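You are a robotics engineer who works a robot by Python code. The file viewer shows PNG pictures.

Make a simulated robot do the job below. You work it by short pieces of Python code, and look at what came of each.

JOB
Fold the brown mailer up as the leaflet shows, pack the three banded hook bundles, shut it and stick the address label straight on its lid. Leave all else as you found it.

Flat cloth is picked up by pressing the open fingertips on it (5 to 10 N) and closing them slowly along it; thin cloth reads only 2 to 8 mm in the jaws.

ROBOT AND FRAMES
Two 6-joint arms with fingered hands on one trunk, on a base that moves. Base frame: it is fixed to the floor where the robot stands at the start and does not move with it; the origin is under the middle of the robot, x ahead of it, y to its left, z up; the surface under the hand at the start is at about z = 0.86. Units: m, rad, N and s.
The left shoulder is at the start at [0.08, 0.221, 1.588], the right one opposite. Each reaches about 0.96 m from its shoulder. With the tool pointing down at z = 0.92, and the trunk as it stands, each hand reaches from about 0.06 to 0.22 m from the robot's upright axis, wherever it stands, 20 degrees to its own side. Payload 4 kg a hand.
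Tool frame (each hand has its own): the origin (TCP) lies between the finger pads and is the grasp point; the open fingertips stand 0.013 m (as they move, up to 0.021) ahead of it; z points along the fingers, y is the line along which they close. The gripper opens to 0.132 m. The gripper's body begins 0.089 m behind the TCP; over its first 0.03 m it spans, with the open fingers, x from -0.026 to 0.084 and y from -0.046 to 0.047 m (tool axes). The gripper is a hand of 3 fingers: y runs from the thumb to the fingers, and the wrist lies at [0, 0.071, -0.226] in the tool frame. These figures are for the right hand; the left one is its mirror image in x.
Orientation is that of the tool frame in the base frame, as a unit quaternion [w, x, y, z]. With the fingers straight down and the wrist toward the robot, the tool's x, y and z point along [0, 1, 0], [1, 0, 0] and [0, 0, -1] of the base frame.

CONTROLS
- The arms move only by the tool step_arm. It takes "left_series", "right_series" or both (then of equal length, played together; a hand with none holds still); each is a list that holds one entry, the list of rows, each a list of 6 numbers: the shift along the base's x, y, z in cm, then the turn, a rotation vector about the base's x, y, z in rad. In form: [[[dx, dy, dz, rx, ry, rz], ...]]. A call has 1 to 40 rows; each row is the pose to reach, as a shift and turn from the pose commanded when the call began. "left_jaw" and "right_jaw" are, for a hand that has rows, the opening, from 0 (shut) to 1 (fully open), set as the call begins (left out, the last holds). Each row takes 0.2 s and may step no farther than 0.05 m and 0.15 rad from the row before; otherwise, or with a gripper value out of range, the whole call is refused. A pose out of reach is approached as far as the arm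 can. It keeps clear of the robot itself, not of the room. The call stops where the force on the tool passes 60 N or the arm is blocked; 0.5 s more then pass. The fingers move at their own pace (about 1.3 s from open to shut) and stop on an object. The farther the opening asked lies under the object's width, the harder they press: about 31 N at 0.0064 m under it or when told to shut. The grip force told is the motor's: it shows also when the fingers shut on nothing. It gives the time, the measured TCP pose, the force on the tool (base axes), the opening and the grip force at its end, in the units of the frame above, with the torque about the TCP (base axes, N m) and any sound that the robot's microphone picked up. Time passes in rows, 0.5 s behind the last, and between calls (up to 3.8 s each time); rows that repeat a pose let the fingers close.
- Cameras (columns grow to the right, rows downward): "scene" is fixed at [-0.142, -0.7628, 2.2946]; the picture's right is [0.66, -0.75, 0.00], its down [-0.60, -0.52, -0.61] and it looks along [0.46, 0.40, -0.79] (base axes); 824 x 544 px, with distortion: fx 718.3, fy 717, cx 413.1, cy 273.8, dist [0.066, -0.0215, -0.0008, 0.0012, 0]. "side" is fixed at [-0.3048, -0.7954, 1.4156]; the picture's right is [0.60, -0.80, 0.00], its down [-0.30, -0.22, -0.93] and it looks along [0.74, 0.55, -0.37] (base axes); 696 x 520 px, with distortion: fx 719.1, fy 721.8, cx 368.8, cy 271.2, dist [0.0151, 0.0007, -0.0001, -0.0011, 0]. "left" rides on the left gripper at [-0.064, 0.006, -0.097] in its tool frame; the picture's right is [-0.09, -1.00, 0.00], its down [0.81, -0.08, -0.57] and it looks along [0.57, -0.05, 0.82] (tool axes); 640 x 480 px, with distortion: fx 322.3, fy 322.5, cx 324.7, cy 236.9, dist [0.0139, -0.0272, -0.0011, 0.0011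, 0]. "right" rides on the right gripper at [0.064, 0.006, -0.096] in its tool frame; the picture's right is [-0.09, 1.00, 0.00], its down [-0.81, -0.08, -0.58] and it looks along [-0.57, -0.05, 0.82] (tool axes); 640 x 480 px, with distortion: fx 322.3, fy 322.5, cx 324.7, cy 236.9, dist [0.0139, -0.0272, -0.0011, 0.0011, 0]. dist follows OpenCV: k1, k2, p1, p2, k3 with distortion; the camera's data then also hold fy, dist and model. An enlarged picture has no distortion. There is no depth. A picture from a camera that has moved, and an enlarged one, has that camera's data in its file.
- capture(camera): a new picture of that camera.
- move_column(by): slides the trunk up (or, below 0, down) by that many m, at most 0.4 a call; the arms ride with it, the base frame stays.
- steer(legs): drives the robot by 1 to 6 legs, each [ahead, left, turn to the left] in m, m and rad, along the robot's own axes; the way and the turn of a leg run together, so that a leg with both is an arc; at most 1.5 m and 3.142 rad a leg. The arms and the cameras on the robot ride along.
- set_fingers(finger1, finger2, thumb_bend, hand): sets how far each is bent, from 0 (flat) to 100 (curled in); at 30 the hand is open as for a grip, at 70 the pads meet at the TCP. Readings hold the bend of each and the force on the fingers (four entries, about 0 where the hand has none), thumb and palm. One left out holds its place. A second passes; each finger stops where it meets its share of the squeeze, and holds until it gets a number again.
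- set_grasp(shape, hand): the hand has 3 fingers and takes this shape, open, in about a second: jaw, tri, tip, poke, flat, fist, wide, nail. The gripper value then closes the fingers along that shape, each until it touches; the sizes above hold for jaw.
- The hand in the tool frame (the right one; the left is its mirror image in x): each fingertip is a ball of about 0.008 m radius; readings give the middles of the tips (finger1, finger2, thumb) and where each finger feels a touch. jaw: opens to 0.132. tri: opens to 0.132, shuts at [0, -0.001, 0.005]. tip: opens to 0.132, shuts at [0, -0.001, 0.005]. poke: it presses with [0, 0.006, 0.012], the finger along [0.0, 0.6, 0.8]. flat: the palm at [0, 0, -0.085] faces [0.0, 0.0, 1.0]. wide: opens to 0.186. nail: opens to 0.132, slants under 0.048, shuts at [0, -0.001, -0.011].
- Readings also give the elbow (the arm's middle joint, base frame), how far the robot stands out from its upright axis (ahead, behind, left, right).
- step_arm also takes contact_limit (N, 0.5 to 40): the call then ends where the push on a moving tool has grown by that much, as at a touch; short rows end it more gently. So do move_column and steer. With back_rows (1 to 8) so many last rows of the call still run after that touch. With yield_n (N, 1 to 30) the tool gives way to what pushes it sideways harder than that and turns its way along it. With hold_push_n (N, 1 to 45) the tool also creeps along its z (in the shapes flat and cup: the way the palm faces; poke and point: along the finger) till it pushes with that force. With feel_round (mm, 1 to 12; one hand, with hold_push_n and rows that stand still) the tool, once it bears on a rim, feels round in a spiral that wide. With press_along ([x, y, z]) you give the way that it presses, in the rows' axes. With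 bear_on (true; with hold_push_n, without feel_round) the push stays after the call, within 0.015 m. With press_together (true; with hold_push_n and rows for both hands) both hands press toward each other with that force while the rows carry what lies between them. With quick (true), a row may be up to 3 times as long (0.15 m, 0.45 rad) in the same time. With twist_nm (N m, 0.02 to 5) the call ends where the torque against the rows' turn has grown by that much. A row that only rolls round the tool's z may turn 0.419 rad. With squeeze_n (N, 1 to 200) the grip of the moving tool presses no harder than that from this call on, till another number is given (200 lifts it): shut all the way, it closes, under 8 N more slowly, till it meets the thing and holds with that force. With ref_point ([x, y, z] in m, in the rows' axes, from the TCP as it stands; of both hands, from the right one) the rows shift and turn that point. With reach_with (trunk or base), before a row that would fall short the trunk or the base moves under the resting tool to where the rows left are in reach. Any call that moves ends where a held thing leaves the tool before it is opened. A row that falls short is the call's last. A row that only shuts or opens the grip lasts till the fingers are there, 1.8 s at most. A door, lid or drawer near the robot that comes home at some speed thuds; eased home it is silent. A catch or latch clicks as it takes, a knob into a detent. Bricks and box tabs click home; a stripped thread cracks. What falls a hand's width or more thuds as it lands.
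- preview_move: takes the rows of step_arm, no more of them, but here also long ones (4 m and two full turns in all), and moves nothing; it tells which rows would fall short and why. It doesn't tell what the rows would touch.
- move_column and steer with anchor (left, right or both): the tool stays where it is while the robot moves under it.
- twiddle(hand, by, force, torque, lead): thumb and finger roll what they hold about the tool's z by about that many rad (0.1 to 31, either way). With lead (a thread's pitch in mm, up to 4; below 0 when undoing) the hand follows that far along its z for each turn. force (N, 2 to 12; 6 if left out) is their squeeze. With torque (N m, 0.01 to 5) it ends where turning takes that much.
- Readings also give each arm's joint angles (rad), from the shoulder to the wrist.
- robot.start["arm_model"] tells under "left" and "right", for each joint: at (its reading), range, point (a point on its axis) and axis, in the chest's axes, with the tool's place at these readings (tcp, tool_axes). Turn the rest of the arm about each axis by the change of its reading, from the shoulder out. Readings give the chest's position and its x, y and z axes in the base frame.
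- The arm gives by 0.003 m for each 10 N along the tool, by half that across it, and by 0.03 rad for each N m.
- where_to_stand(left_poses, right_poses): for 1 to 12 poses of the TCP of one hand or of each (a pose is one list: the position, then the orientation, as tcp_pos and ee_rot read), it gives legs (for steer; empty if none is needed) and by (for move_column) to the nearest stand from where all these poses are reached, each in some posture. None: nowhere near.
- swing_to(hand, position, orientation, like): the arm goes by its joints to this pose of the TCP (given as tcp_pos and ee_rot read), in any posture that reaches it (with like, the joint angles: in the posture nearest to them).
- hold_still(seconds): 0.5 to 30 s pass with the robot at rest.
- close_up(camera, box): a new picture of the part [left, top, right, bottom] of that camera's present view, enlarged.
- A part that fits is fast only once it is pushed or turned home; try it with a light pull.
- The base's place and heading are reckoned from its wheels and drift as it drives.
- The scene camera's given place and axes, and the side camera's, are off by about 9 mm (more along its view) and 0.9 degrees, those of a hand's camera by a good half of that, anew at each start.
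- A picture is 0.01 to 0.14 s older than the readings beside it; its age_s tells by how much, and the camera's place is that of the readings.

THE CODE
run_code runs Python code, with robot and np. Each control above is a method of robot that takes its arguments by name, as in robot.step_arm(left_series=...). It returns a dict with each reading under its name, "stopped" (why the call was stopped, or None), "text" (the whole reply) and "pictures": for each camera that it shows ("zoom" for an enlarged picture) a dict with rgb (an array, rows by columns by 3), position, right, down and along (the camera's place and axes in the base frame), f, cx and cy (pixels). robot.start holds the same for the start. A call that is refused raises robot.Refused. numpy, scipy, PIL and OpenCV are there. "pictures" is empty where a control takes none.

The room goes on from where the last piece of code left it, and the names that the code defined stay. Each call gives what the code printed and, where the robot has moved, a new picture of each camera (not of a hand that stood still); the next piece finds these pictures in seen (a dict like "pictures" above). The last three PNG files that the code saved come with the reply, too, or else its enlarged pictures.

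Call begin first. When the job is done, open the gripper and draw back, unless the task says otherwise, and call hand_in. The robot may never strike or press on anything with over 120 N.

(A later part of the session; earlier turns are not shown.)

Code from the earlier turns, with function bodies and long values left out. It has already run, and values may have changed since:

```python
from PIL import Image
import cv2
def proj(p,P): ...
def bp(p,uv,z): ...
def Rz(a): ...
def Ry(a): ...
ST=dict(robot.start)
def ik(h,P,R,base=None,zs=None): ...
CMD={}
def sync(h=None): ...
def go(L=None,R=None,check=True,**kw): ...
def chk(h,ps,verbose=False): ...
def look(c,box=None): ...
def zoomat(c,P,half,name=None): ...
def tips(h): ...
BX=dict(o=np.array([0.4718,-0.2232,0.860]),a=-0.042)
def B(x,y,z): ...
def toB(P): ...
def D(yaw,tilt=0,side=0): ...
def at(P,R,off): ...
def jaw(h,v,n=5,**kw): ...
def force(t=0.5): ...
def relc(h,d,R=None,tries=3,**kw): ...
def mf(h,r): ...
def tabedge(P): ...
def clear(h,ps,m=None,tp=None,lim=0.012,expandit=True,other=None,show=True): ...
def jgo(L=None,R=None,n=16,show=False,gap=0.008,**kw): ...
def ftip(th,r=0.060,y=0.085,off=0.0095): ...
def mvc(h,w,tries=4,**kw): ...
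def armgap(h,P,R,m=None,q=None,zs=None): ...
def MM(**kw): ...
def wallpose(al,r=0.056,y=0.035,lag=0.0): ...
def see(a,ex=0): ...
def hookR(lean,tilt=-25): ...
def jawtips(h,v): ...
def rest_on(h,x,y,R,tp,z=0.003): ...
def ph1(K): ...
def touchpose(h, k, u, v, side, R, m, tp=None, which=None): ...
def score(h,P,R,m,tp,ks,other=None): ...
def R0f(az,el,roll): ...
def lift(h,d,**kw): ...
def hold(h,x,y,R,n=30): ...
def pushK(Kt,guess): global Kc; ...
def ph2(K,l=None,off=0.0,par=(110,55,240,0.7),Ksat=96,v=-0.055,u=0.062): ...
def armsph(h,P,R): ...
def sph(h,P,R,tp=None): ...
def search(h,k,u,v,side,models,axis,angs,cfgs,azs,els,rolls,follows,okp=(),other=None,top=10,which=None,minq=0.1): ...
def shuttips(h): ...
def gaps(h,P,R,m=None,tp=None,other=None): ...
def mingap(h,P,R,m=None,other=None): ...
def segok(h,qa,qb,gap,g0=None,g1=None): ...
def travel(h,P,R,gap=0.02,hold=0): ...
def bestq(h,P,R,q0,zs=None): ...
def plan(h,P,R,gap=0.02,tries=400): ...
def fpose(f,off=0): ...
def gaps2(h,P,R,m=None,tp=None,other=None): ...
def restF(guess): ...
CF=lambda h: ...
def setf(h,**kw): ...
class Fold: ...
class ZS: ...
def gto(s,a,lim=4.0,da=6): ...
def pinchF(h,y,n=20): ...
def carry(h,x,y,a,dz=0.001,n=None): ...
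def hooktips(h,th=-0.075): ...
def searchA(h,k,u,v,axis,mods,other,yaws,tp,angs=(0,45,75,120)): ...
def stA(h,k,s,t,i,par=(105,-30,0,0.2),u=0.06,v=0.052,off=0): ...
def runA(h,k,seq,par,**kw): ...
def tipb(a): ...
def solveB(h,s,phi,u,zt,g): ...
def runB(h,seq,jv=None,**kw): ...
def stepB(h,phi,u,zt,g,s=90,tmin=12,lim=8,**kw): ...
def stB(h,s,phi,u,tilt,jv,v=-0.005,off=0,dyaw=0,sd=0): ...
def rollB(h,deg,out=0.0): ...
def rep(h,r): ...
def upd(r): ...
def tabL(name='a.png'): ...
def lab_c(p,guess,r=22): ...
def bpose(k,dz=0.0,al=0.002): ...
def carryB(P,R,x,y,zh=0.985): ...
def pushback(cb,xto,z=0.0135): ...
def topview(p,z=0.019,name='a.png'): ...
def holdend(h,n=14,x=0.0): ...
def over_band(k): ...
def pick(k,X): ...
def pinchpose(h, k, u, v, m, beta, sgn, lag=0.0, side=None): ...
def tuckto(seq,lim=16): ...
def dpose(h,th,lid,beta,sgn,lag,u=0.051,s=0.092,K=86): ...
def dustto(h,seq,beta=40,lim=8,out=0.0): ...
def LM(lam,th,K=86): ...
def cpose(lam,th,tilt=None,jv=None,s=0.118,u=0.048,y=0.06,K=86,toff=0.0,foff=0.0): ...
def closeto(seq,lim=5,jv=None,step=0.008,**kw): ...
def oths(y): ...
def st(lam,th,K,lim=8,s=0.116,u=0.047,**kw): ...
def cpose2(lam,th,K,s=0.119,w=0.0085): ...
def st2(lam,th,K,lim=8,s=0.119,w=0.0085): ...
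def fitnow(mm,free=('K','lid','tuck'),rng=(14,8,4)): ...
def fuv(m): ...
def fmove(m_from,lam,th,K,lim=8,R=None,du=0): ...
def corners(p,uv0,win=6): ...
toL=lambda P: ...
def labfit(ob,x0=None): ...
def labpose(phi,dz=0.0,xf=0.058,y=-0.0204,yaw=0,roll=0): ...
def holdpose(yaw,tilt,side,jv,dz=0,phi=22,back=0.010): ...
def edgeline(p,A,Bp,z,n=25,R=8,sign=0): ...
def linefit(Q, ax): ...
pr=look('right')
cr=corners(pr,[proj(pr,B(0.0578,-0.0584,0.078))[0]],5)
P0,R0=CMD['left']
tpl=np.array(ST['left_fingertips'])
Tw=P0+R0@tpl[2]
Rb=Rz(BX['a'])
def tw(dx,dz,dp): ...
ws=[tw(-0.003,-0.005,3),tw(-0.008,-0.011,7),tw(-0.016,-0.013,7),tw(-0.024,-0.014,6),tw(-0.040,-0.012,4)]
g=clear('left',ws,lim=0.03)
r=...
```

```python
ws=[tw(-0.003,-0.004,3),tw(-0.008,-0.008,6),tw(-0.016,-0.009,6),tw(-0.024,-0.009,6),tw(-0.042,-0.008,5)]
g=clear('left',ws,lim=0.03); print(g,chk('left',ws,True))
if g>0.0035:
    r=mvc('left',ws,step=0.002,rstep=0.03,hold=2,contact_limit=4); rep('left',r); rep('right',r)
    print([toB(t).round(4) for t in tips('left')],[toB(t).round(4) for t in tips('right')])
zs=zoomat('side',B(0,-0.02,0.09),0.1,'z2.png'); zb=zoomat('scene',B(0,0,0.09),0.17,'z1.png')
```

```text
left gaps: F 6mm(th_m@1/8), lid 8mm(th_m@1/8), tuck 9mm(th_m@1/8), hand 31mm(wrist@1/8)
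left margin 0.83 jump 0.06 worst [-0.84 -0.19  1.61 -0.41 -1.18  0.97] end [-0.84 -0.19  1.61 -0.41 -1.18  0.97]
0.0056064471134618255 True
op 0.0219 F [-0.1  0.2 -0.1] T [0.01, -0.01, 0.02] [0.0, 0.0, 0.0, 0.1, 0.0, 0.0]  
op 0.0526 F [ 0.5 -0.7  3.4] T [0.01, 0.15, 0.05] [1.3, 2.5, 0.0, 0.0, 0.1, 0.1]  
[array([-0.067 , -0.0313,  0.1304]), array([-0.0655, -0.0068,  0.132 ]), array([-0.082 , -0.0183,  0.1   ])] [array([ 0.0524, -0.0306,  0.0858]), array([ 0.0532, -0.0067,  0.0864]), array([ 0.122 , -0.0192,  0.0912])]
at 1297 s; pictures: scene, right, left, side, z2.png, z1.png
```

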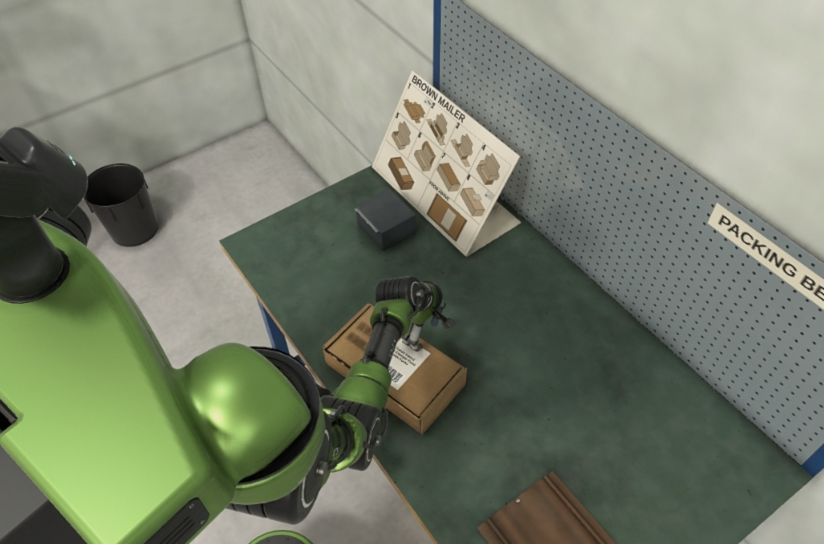

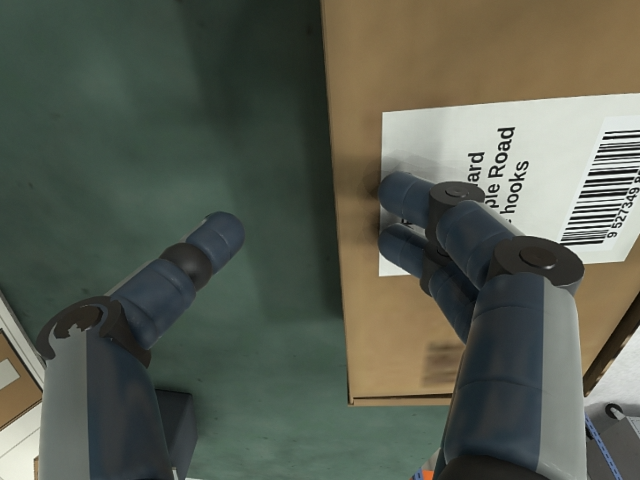

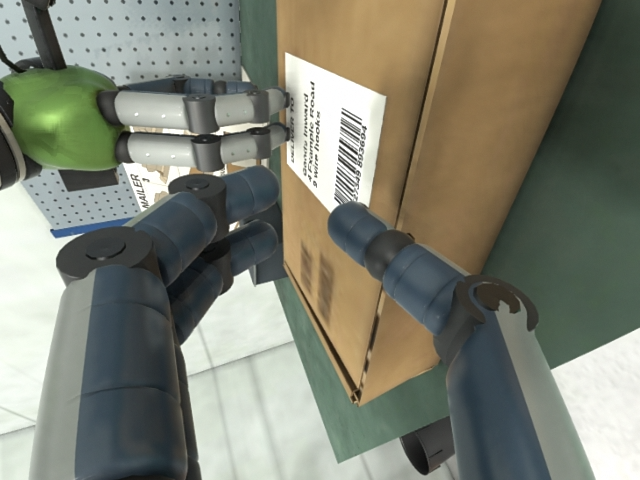

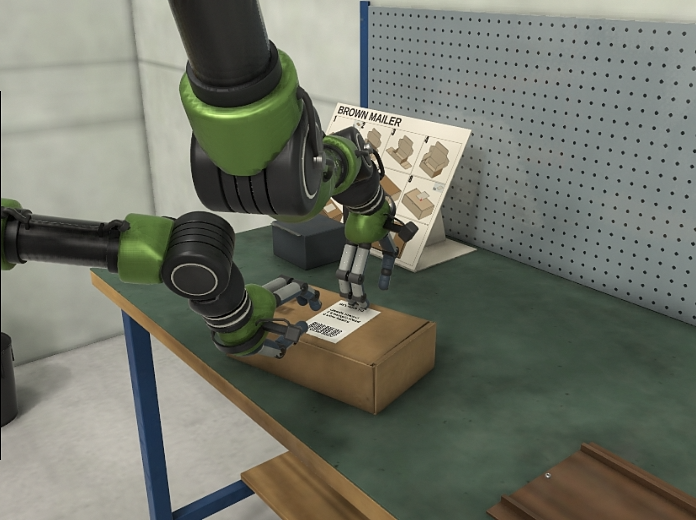

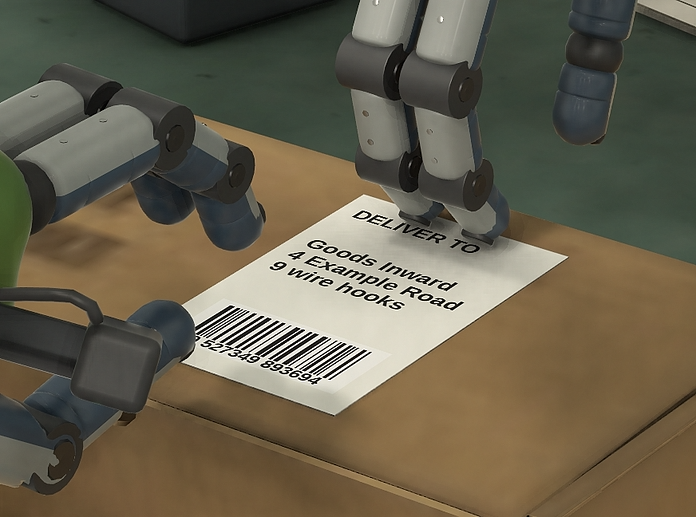

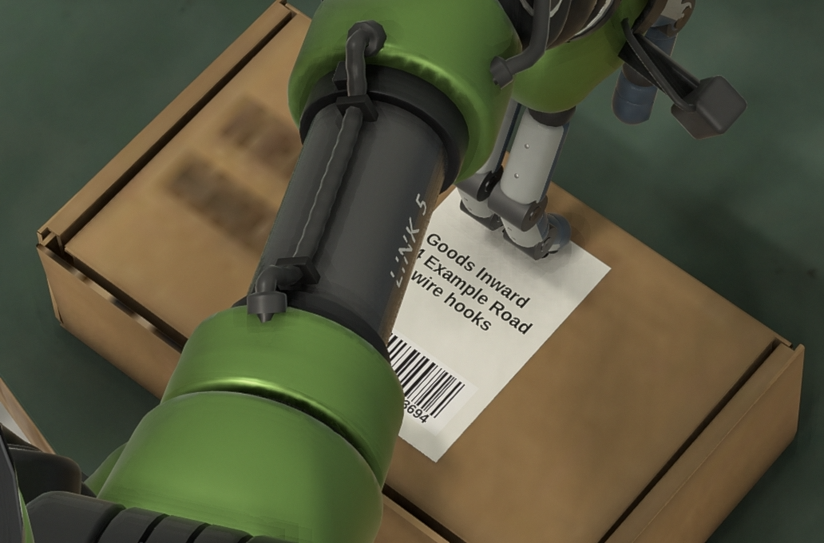

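```python
cs=corners(zb,[(611,268),(436,462)],4); q=[toB(x) for x in bp(zb,cs,0.9375)]; print(np.round(q,4),np.degrees(np.arctan2(q[0][1]-q[1][1],q[0][0]-q[1][0])))
cs=corners(zs,[(568,257),(334,415),(362,195)],4); q=[toB(x) for x in bp(zs,cs,0.9375)]; print(np.round(q,4),np.degrees(np.arctan2(q[0][1]-q[1][1],q[0][0]-q[1][0])))
P0,R0=CMD['left']
ws=[(P0+Rb@[-0.02,0.02,0.0],R0),(P0+Rb@[-0.02,0.12,0.03],R0),(P0+Rb@[0.0,0.27,0.10],R0)]
g=clear('left',ws,lim=0.03); print(g,chk('left',ws,True))
if g>0.008: go(L=ws,step=0.025,quiet=True)
rep('right',upd(robot.hold_still(seconds=0.5)))
```

```text
[[ 0.058  -0.058   0.0775]
 [-0.057  -0.0593  0.0775]] 0.6649867127920341
[[ 0.0586 -0.057   0.0775]
 [-0.0597 -0.0606  0.0775]
 [ 0.0586  0.0189  0.0775]] 1.7390875747835417
left gaps: F 16mm(th_d@0/39), lid 19mm(th_d@0/39), tuck 20mm(th_d@0/39), column 8mm(arm@38/39)
left margin 0.43 jump 0.16 worst [ 0.24 -0.5   2.13  0.05 -1.18 -0.24] end [ 0.24 -0.5   2.13  0.05 -1.18 -0.24]
0.00821858843118592 True
op 0.0534 F [-0.2 -0.4  3.8] T [-0.02, 0.1, -0.02] [2.8, 0.0, 0.0, 0.0, 0.1, 0.0]
at 1301 s; pictures: scene, left, side
```

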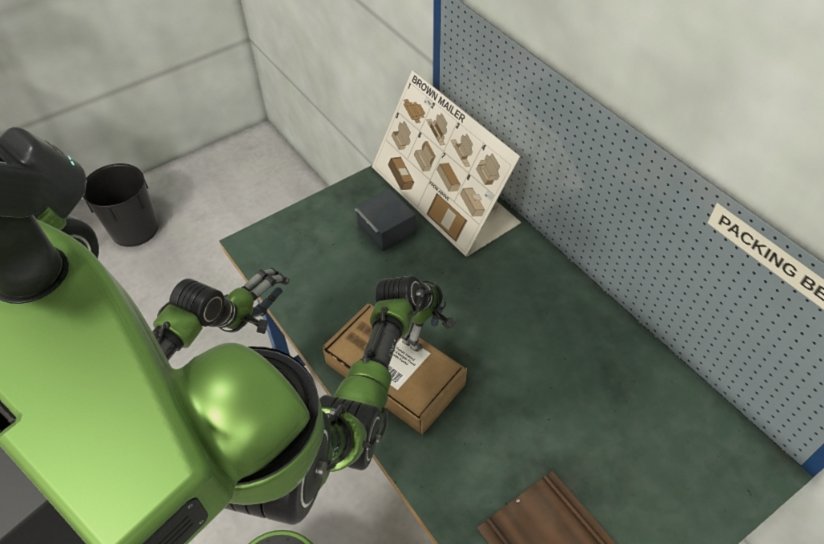

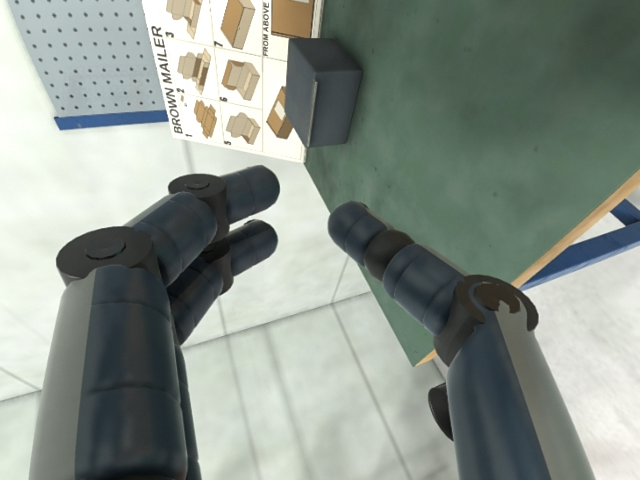

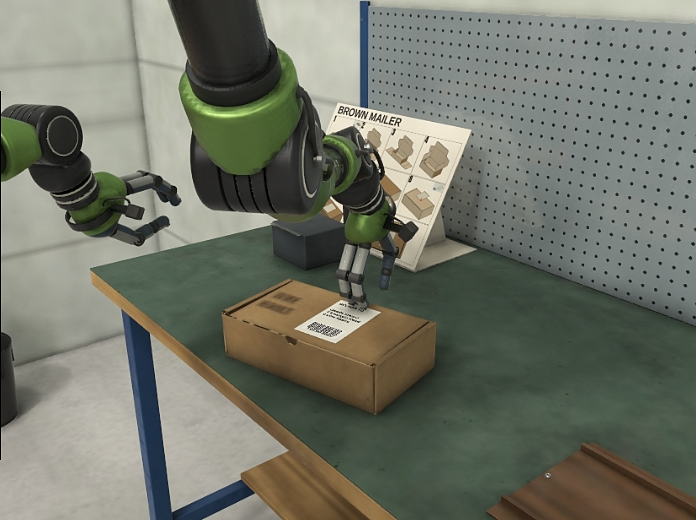

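```python
r=upd(robot.step_arm(right_series=[[[0]*6]*8],hold_push_n=9,press_along=[0,0,-1])); sync('right'); rep('right',r)
relc('right',[0,0,0.012],step=0.005)
Rpz=D(180,-6)
def dab(x,y,n=9,rows_=8):
    tp=np.array(ST['right_fingertips']); zl=0.078-(0.076-x)*0.012
    P,_=at(B(x,y,zl+0.008),Rpz,tp[:2].mean(0))
    go(R=[(P+[0,0,0.007],Rpz)],step=0.015,quiet=True)
    r=mvc('right',[(P-[0,0,0.006],Rpz)],step=0.003,contact_limit=3)
    r=upd(robot.step_arm(right_series=[[[0]*6]*rows_],hold_push_n=n,press_along=[0,0,-1])); sync('right')
    print('%.3f %.3f'%(x,y),mf('right',r).round(1),ST['right_finger forces'],[toB(t).round(4) for t in tips('right')[:2]])
    relc('right',[0,0,0.009],step=0.005)
for x in (0.024,0.001,-0.022,-0.046): dab(x,-0.0204)
zs=zoomat('side',B(0,-0.02,0.06),0.2,'z2.png')
```

```text
op 0.0529 F [-1.1 -0.8  8. ] T [-0.06, 0.31, 0.05] [6.0, 3.2, 0.0, 0.1, 0.0, 0.0]  
0.024 -0.020 [-2.  -0.6  8.3] [4.4, 4.4, 0.0, 0.0, 0.0, 0.0] [array([ 0.0202, -0.0338,  0.0865]), array([ 0.0208, -0.009 ,  0.0864])]
0.001 -0.020 [-1.8 -1.4  7.7] [5.2, 4.5, 0.0, 0.0, 0.0, 0.1] [array([ 0.0007, -0.032 ,  0.0845]), array([ 0.0019, -0.0088,  0.0844])]
-0.022 -0.020 [-1.9 -0.8  7.5] [3.3, 6.4, 0.1, 0.0, 0.0, 0.1] [array([-0.0187, -0.032 ,  0.0854]), array([-0.0196, -0.0076,  0.0848])]
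-0.046 -0.020 [-1.1 -1.   8. ] [4.9, 4.2, 0.1, 0.0, 0.0, 0.0] [array([-0.0471, -0.0332,  0.0833]), array([-0.046 , -0.0091,  0.0854])]
at 1325 s; pictures: scene, right, side, z2.png
```

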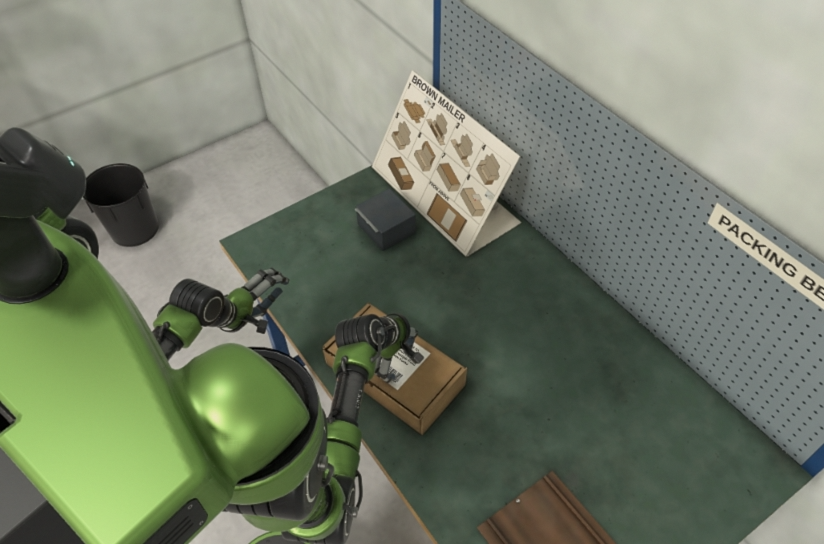

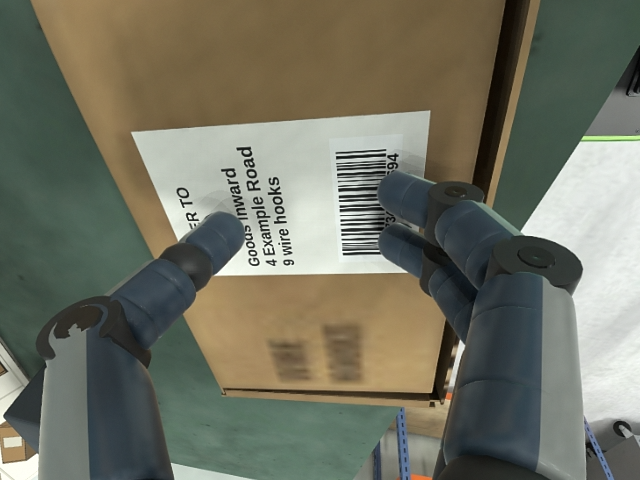

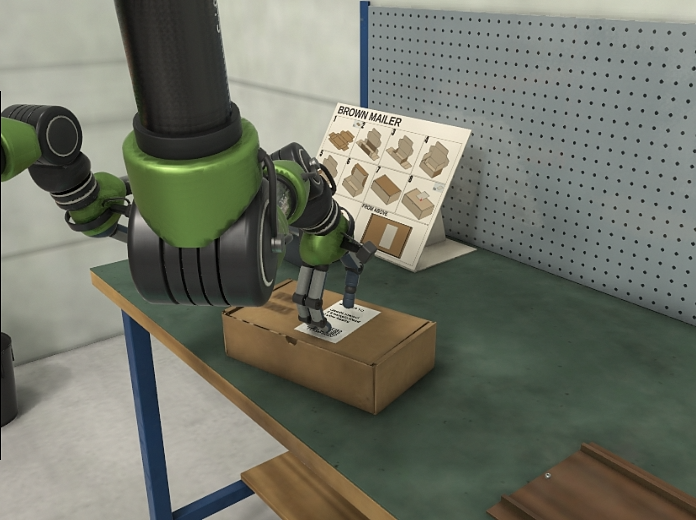

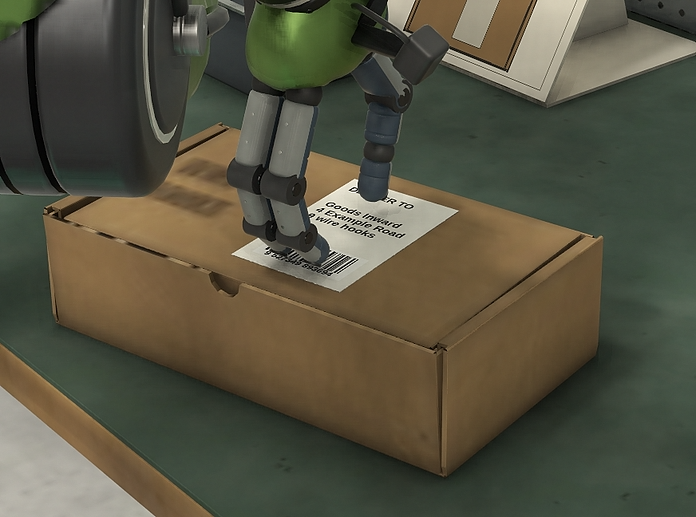

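```python
for x in (-0.046,-0.015,0.016,0.048): dab(x,-0.0204+0.018,n=10)
for x in (0.048,0.016,-0.015,-0.046): dab(x,-0.0204-0.018,n=10)
dab(0.001,-0.0204,n=13,rows_=12)
relc('right',[0,0,0.06],step=0.02)
Rv=D(180,-3,-25); Pv=B(0.0,-0.06,0.22); print(Rv.round(2),ik('right',Pv,Rv)[:1])
zs=zoomat('side',B(0,-0.02,0.06),0.2,'z2.png')
```

```text
-0.046 -0.002 [-1.1 -1.5  9. ] [5.3, 5.5, 0.0, 0.1, 0.0, 0.0] [array([-0.0455, -0.0141,  0.0846]), array([-0.0448,  0.009 ,  0.0844])]
-0.015 -0.002 [-1.1 -1.1  8.5] [5.2, 5.8, 0.0, 0.0, 0.1, 0.1] [array([-0.0145, -0.0137,  0.0862]), array([-0.0147,  0.009 ,  0.0853])]
0.016 -0.002 [-1.7 -0.9  8.6] [5.7, 4.6, 0.1, 0.0, 0.0, 0.1] [array([ 0.0167, -0.014 ,  0.0873]), array([0.0171, 0.008 , 0.0861])]
0.048 -0.002 [-1.3 -1.2  8.9] [6.5, 4.2, 0.1, 0.1, 0.1, 0.0] [array([ 0.0493, -0.0138,  0.0863]), array([0.049 , 0.0102, 0.0865])]
0.048 -0.038 [-1.7 -0.7  8.1] [3.9, 5.7, 0.0, 0.0, 0.0, 0.0] [array([ 0.0502, -0.0516,  0.0859]), array([ 0.0502, -0.0269,  0.0863])]
0.016 -0.038 [-1.7 -1.2  8.9] [6.2, 5.5, 0.0, 0.1, 0.0, 0.0] [array([ 0.0149, -0.0502,  0.0849]), array([ 0.015 , -0.0257,  0.0852])]
-0.015 -0.038 [-1.1 -1.3  8.8] [5.3, 5.8, 0.0, 0.1, 0.0, 0.0] [array([-0.0142, -0.0509,  0.0848]), array([-0.0144, -0.0273,  0.085 ])]
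-0.046 -0.038 [-1.3 -1.   9.1] [5.5, 5.3, 0.0, 0.1, 0.0, 0.0] [array([-0.0444, -0.0496,  0.0849]), array([-0.0445, -0.025 ,  0.0851])]
0.001 -0.020 [-1.6 -2.3 12.7] [6.9, 6.6, 0.0, 0.0, 0.0, 0.0] [array([ 0.0004, -0.0318,  0.0856]), array([-0.0001, -0.0076,  0.0851])]
[[ 0.05 -1.    0.03]
 [-0.91 -0.03  0.42]
 [-0.42 -0.05 -0.91]] [(0.20696482110969994, array([-0.2501,  0.0512,  1.8279,  0.1962, -1.0501, -2.795 ]))]
at 1375 s; pictures: scene, right, side, z2.png
```

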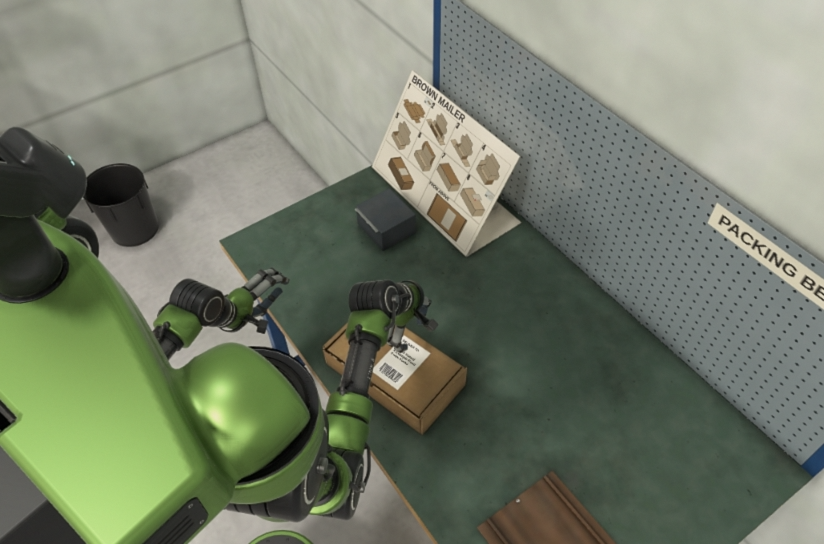

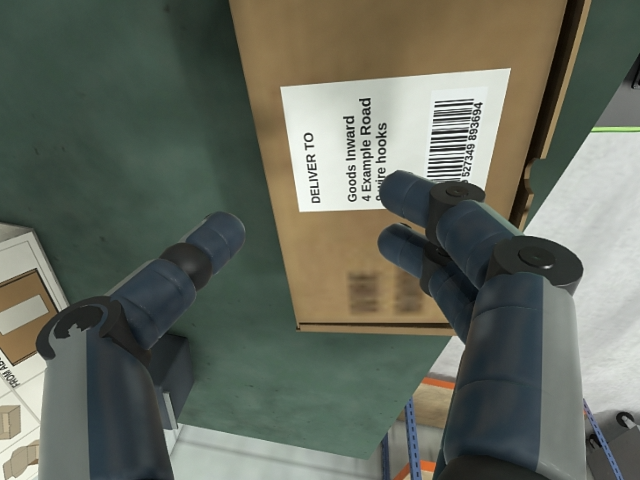

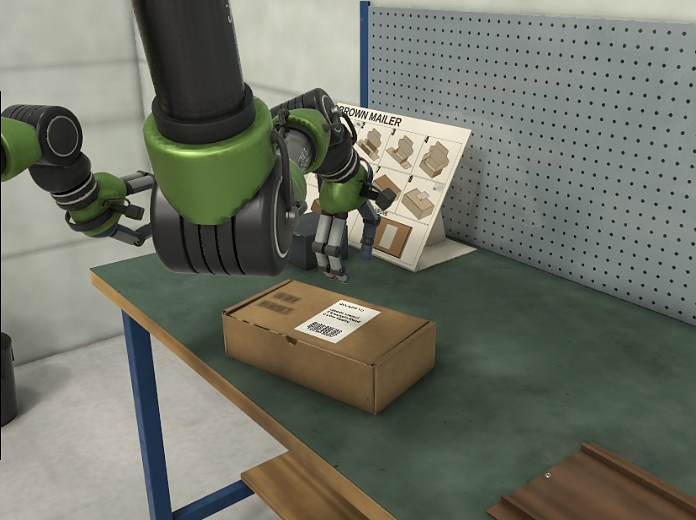

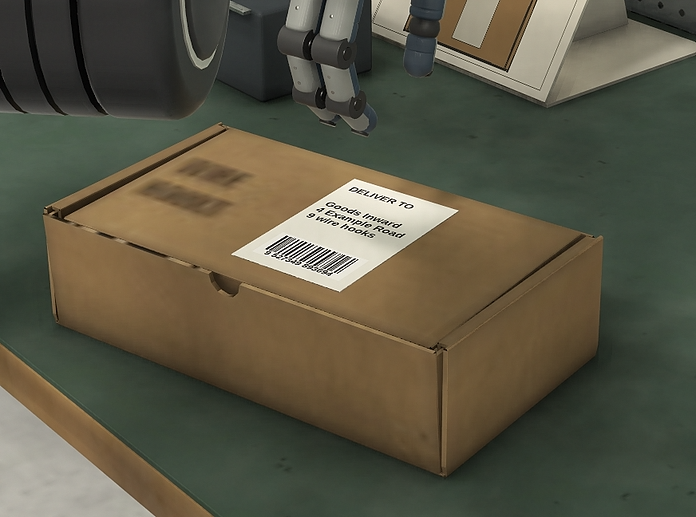

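```python
jaw('right',1.0,3)
Rv=D(180,-3,22); Pv=B(0.0,-0.0,0.20); s=ik('right',Pv,Rv); print(Rv.round(2),s[:1])
travel('right',Pv,Rv); force(0.5)
def labmeas(p,name=None):
    zl=lambda x:0.078-(0.076-x)*0.012
    out={}
    for k,(A,Bp,ax) in {'hinge':((0.0775,-0.1),(0.0775,0.08),0),'far':((0.058,-0.054),(0.058,0.013),0),'near':((-0.056,-0.054),(-0.056,0.013),0),'right':((-0.052,-0.0584),(0.054,-0.0584),1),'left':((-0.052,0.0176),(0.054,0.0176),1),'lidR':((-0.065,-0.1305),(0.065,-0.1305),1)}.items():
        g=cv2.GaussianBlur(np.asarray(p['rgb']).astype(np.float32).mean(-1),(0,0),0.7); n=25; Rr_=6
        uv=proj(p,np.linspace(B(*A,zl(A[0])),B(*Bp,zl(Bp[0])),n)); t=uv[-1]-uv[0]; t/=np.linalg.norm(t); nn=np.array([-t[1],t[0]])
        s=np.arange(-Rr_,Rr_+.01,0.25); X=(uv[:,None]+nn*s[None,:,None]).astype(np.float32); v=cv2.remap(g,X[...,0],X[...,1],cv2.INTER_CUBIC)
        d=np.abs(v[:,4:]-v[:,:-4]); pts=X[np.arange(n),d.argmax(1)+2]; H,W=g.shape; ok=(uv[:,0]>Rr_)&(uv[:,0]<W-Rr_)&(uv[:,1]>Rr_)&(uv[:,1]<H-Rr_)
        if ok.sum()<6: continue
        xs=np.linspace(A[0],Bp[0],n)[ok]; Q=np.array([toB(bp(p,[u],0.86+zl(x))[0]) for u,x in zip(pts[ok],xs)])
        out[k]=linefit(Q,ax)
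    print(out); return out
pr=look('right'); L0=labmeas(pr); topview(pr,0.0775,'a.png')
```

```text
[[ 0.01 -1.    0.06]
 [-0.93 -0.03 -0.37]
 [ 0.37 -0.05 -0.93]] [(0.44766742755928846, array([-0.7339,  0.3396,  1.402 , -0.7385, -1.3557, -2.5543]))]
{'hinge': (-0.15, 0.0758, 0.08), 'far': (-0.35, 0.0581, 0.06), 'near': (-0.27, -0.0555, 0.05), 'right': (-0.34, -0.0576, 0.06), 'left': (0.09, 0.018, 0.07)}
at 1378 s; pictures: scene, right, side, a.png
```

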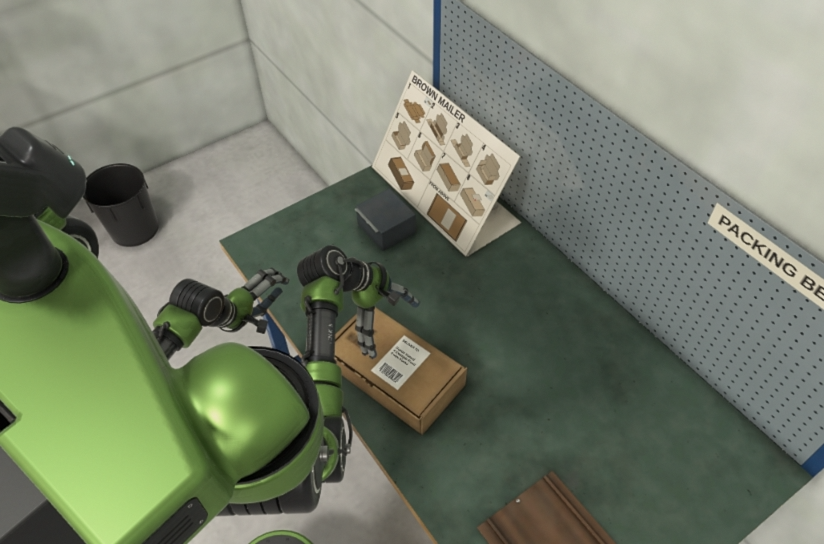

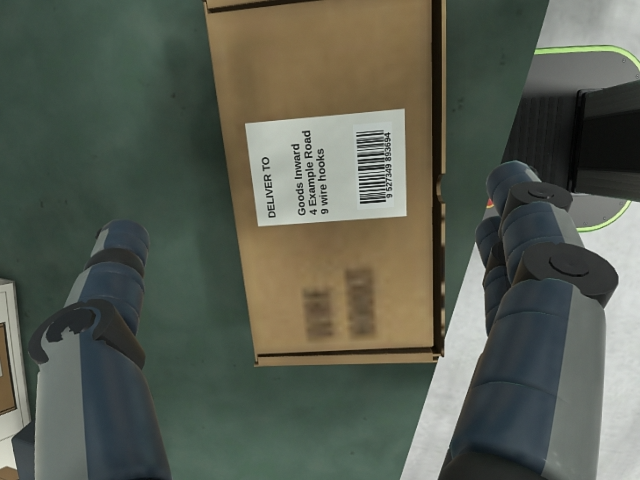

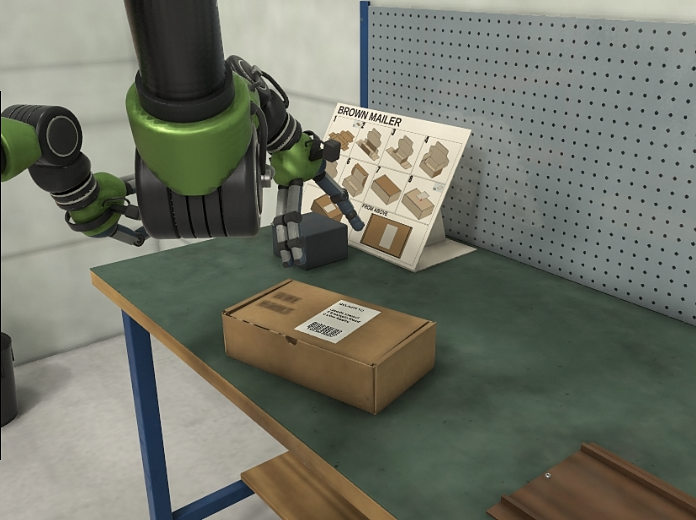

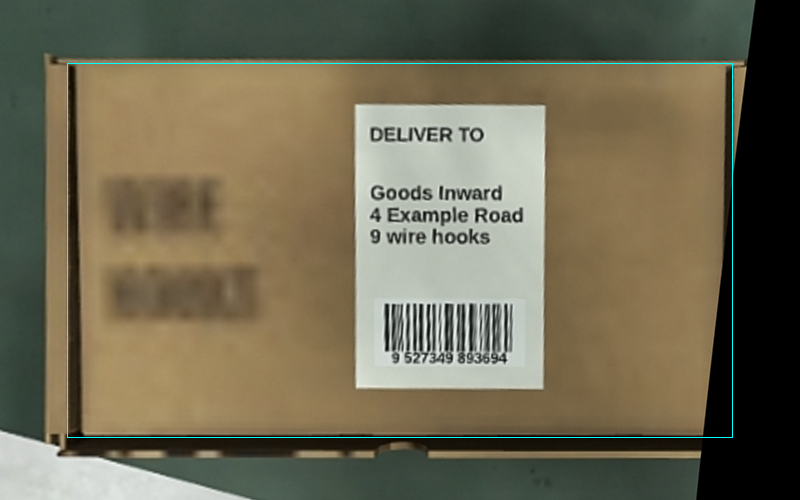

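```python
jaw('right',0.4,6); tp=np.array(ST['right_fingertips'])
P,_=at(B(0.001,-0.030,0.0771+0.008),Rpz,tp[:2].mean(0))
travel('right',P+[0,0,0.03],Rpz); go(R=[(P+[0,0,0.007],Rpz)],step=0.012,quiet=True)
r=mvc('right',[(P-[0,0,0.006],Rpz)],step=0.003,contact_limit=2)
r=upd(robot.step_arm(right_series=[[[0]*6]*6],hold_push_n=3,press_along=[0,0,-1])); sync('right'); rep('right',r)
a0=labmeas(look('right'))
for i in range(3):
    d=Rb@[0,0.003,0]*100
    r=upd(robot.step_arm(right_series=[[[*(d*k/3),0,0,0] for k in (1,2,3)]],hold_push_n=3,press_along=[0,0,-1])); sync('right'); rep('right',r); print(toB(tips('right')[:2].mean(0)).round(4))
a1=labmeas(look('right'))
zb=zoomat('scene',B(0,0,0.09),0.17,'z1.png')
```

```text
op 0.0531 F [-0.7 -0.3  3.2] T [0.0, 0.12, 0.04] [0.0, 3.3, 0.0, 0.1, 0.1, 0.0]  
{'hinge': (-0.14, 0.0755, 0.1), 'far': (-0.31, 0.0578, 0.04), 'near': (-0.33, -0.055, 0.07), 'right': (0.24, -0.0574, 0.06), 'left': (1.06, 0.0181, 0.1)}
op 0.0525 F [-0.6 -1.9  3.4] T [0.0, 0.13, 0.02] [1.2, 2.4, 0.0, 0.0, 0.0, 0.1]  
[ 0.001  -0.0278  0.0847]
op 0.0526 F [-0.8 -1.1  4.1] T [-0.05, 0.16, 0.05] [3.3, 1.1, 0.0, 0.1, 0.0, 0.0]  
[ 0.0006 -0.0238  0.0855]
op 0.0535 F [-0.6 -1.   4.4] T [-0.02, 0.19, 0.06] [0.1, 4.7, 0.1, 0.0, 0.0, 0.0]  
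[-0.0014 -0.0223  0.0843]
{'hinge': (0.13, 0.0749, 0.14), 'far': (-0.31, 0.057, 0.03), 'near': (-0.08, -0.056, 0.04), 'right': (0.15, -0.0584, 0.04), 'left': (0.84, 0.0172, 0.07)}
at 1389 s; pictures: scene, right, side, z1.png
```

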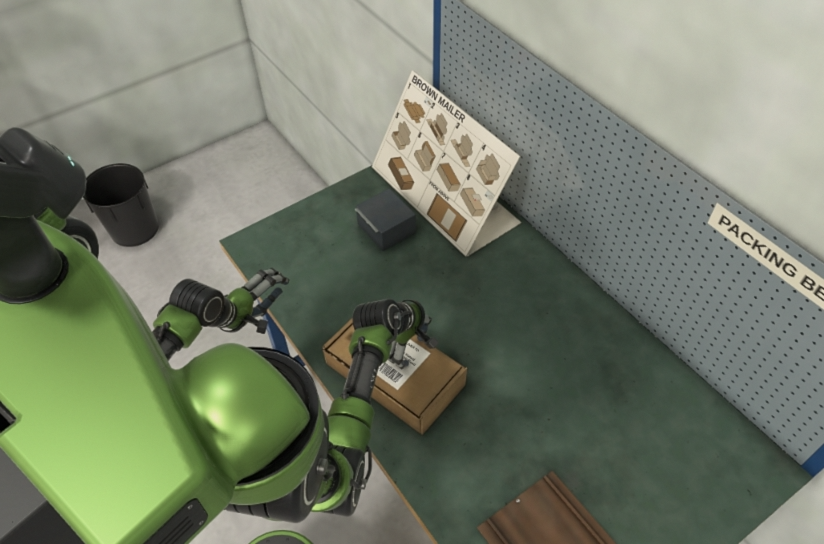

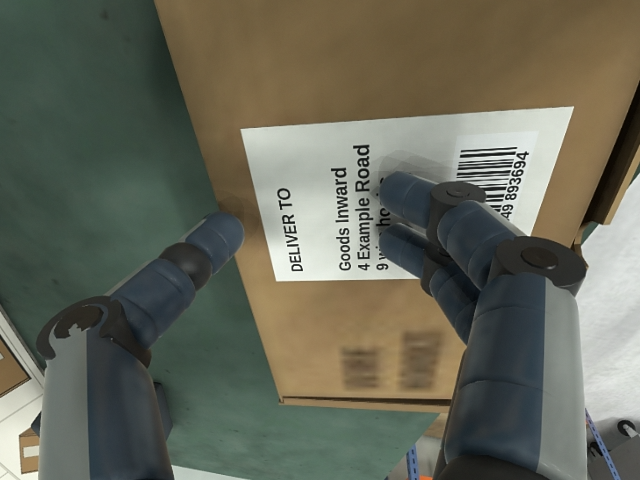

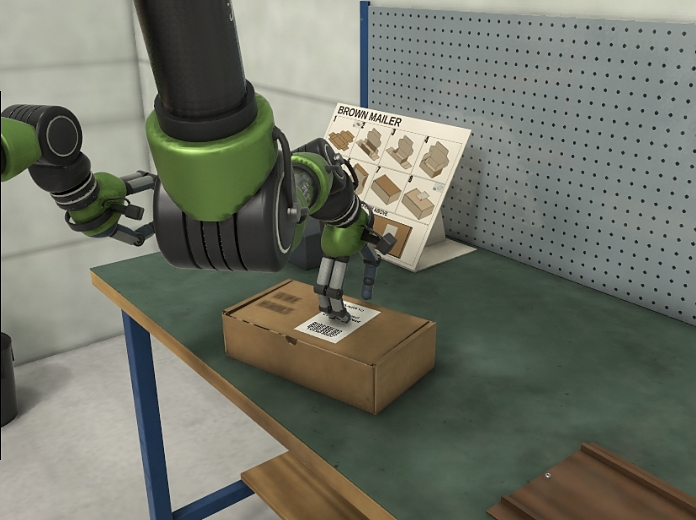

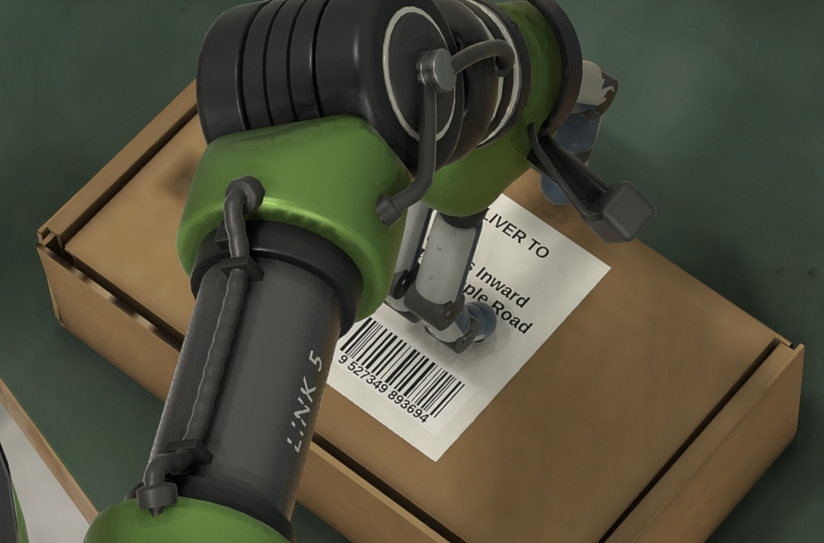

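```python
relc('right',[0,0,0.05],step=0.012)
jaw('right',1.0,6); tp=np.array(ST['right_fingertips']); Rt=D(180,-17)
P,_=at(B(-0.015,-0.026,0.077+0.008),Rt,tp[2])
print(ik('right',P,Rt)[:1],{k:(round(d*1e3),str(n)) for k,(d,n) in gaps('right',P,Rt).items() if d<0.03})
travel('right',P+[0,0,0.035],Rt); go(R=[(P+[0,0,0.007],Rt)],step=0.012,quiet=True)
r=mvc('right',[(P-[0,0,0.006],Rt)],step=0.003,contact_limit=2)
r=upd(robot.step_arm(right_series=[[[0]*6]*6],hold_push_n=2.5,press_along=[0,0,-1])); sync('right'); rep('right',r)
zb0=zoomat('scene',B(0,0,0.09),0.17); zs0=zoomat('side',B(0,-0.02,0.06),0.12)
for i in range(4):
    d=Rb@[0,0.002,0]*100
    r=upd(robot.step_arm(right_series=[[[*(d*k/3),0,0,0] for k in (1,2,3)]],hold_push_n=2.5,press_along=[0,0,-1])); sync('right'); rep('right',r); print(toB(tips('right')[2]).round(4))
zs1=zoomat('side',B(0,-0.02,0.06),0.12,'z2.png')
Image.fromarray(np.clip(np.abs(np.asarray(zs1['rgb']).astype(int)-np.asarray(zs0['rgb']).astype(int))*3,0,255).astype(np.uint8)).save('z1.png')
```

```text
[(1.0218589956519148, array([-0.7524, -0.1195,  1.5438, -0.8916, -0.7914, -1.9791]))] {'lid': (1, 'th_d')}
op 0.1309 F [ 0.1 -0.1  1.8] T [0.04, -0.15, -0.04] [0.0, 0.0, 0.0, 0.1, 2.4, 0.0]  
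op 0.1318 F [ 1.3 -0.8  2. ] T [0.0, -0.2, -0.06] [0.0, 0.0, 0.0, 0.1, 2.8, 0.1]  
[-0.0151 -0.0247  0.0815]
op 0.1312 F [ 0.2 -0.5  2.5] T [0.01, -0.15, -0.08] [0.0, 0.1, 0.0, 0.0, 2.6, 0.0]  
[-0.0143 -0.0229  0.0826]
op 0.1317 F [ 0.5 -0.2  1.2] T [0.02, -0.18, -0.08] [0.0, 0.0, 0.0, 0.0, 2.1, 0.1]  
[-0.0149 -0.0189  0.0827]
op 0.1305 F [ 0.3 -0.7  2.2] T [0.04, -0.06, -0.02] [0.0, 0.0, 0.0, 0.0, 1.3, 0.0]  
[-0.0162 -0.0188  0.0835]
at 1403 s; pictures: scene, right, side, z2.png, z1.png
```

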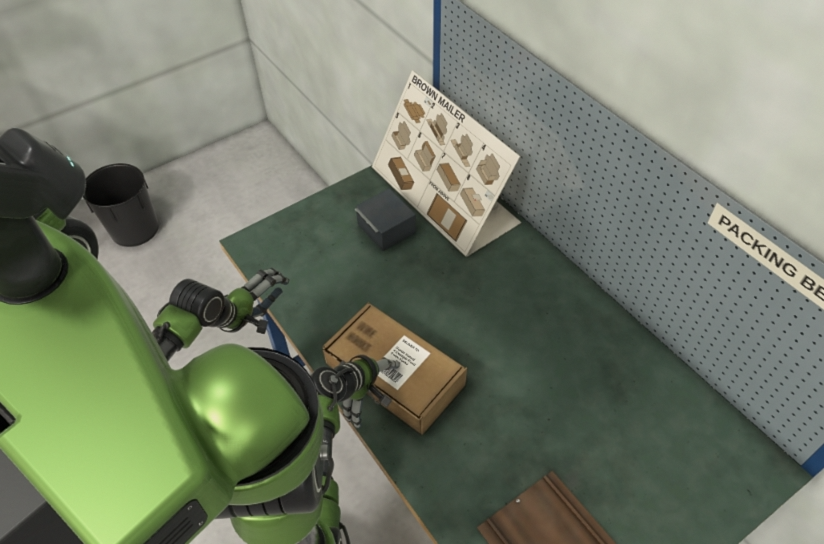

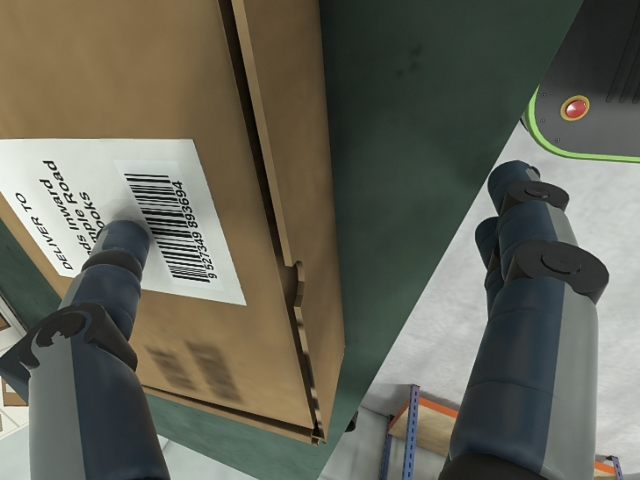

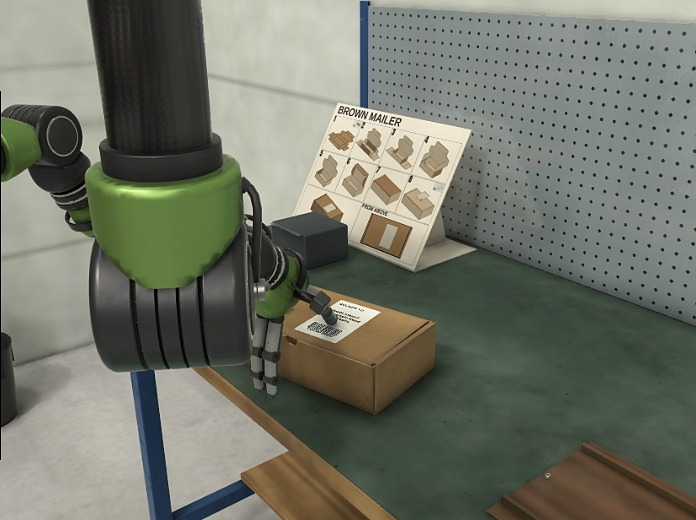

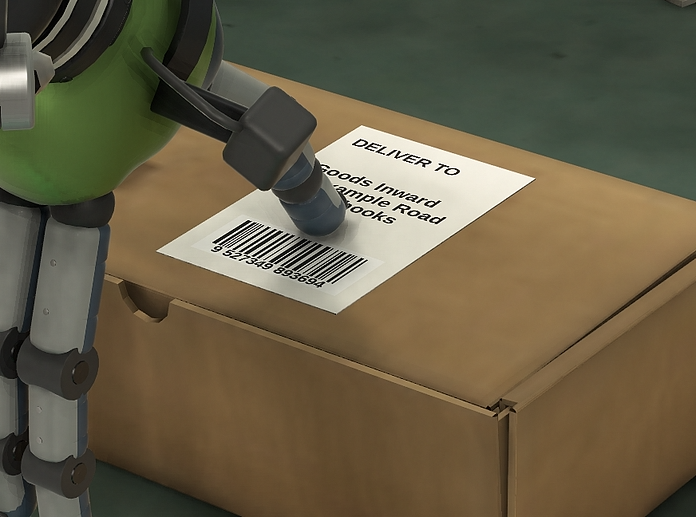

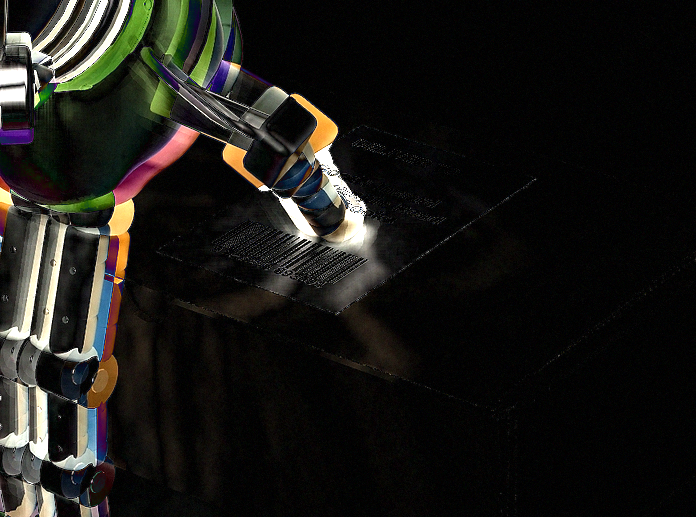

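```python
relc('right',[0,0,0.07],step=0.012)
go(R=[(B(0.0,-0.02,0.17),Rpz)],step=0.02,quiet=True); jaw('right',0.4,6)
def stroke(y,n=10):
    tp=np.array(ST['right_fingertips'])
    P,_=at(B(0.050,y,0.0777+0.008),Rpz,tp[:2].mean(0))
    go(R=[(P+[0,0,0.02],Rpz),(P+[0,0,0.007],Rpz)],step=0.02,quiet=True)
    r=mvc('right',[(P-[0,0,0.006],Rpz)],step=0.003,contact_limit=3)
    d=Rb@[-0.099,0,-0.001]*100
    rows_=[[0]*6]*4+[[*(d*k/20),0,0,0] for k in range(1,21)]+[[*d,0,0,0]]*2
    r=upd(robot.step_arm(right_series=[rows_],hold_push_n=n,press_along=[0,0,-1])); sync('right'); rep('right',r); print([toB(t).round(4) for t in tips('right')[:2]])
    relc('right',[0,0,0.015],step=0.005)
for dy in (-0.006,0.006,0.018,-0.018): stroke(-0.0204+dy)
relc('right',[0,0,0.06],step=0.02); jaw('right',1.0,3)
travel('right',B(0.0,-0.02,0.22),D(180,-3,22)); force(0.5)
pr=look('right'); L1=labmeas(pr); topview(pr,0.0775,'a.png'); zs=zoomat('side',B(0,-0.02,0.06),0.2,'z2.png')
```

```text
op 0.0536 F [2.6 0.2 9.6] T [-0.06, 0.23, 0.0] [6.2, 3.1, 0.0, 0.1, 0.0, 0.0]  
[array([-0.0456, -0.0363,  0.084 ]), array([-0.0488, -0.0132,  0.0834])]
op 0.0542 F [ 2.9 -0.3  9.8] T [0.02, 0.32, 0.02] [4.4, 5.9, 0.0, 0.0, 0.1, 0.1]  
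[array([-0.0501, -0.0268,  0.0833]), array([-0.0471, -0.0023,  0.0832])]
op 0.0519 F [ 3.1  0.3 10.3] T [0.0, 0.3, -0.03] [5.0, 5.5, 0.0, 0.0, 0.1, 0.1]  
[array([-0.0462, -0.0149,  0.0834]), array([-0.0472,  0.0098,  0.0832])]
op 0.0532 F [3.2 0.2 8.6] T [0.01, 0.27, -0.02] [3.8, 5.8, 0.1, 0.0, 0.1, 0.0]  
[array([-0.0465, -0.0499,  0.0855]), array([-0.0466, -0.0253,  0.0847])]
{'hinge': (-0.14, 0.075, 0.07), 'far': (-0.35, 0.0573, 0.06), 'near': (-0.12, -0.0563, 0.08), 'right': (-0.29, -0.0579, 0.05), 'left': (0.07, 0.0179, 0.11), 'lidR': (-0.47, -0.1297, 0.05)}
at 1455 s; pictures: scene, right, side, a.png, z2.png
```

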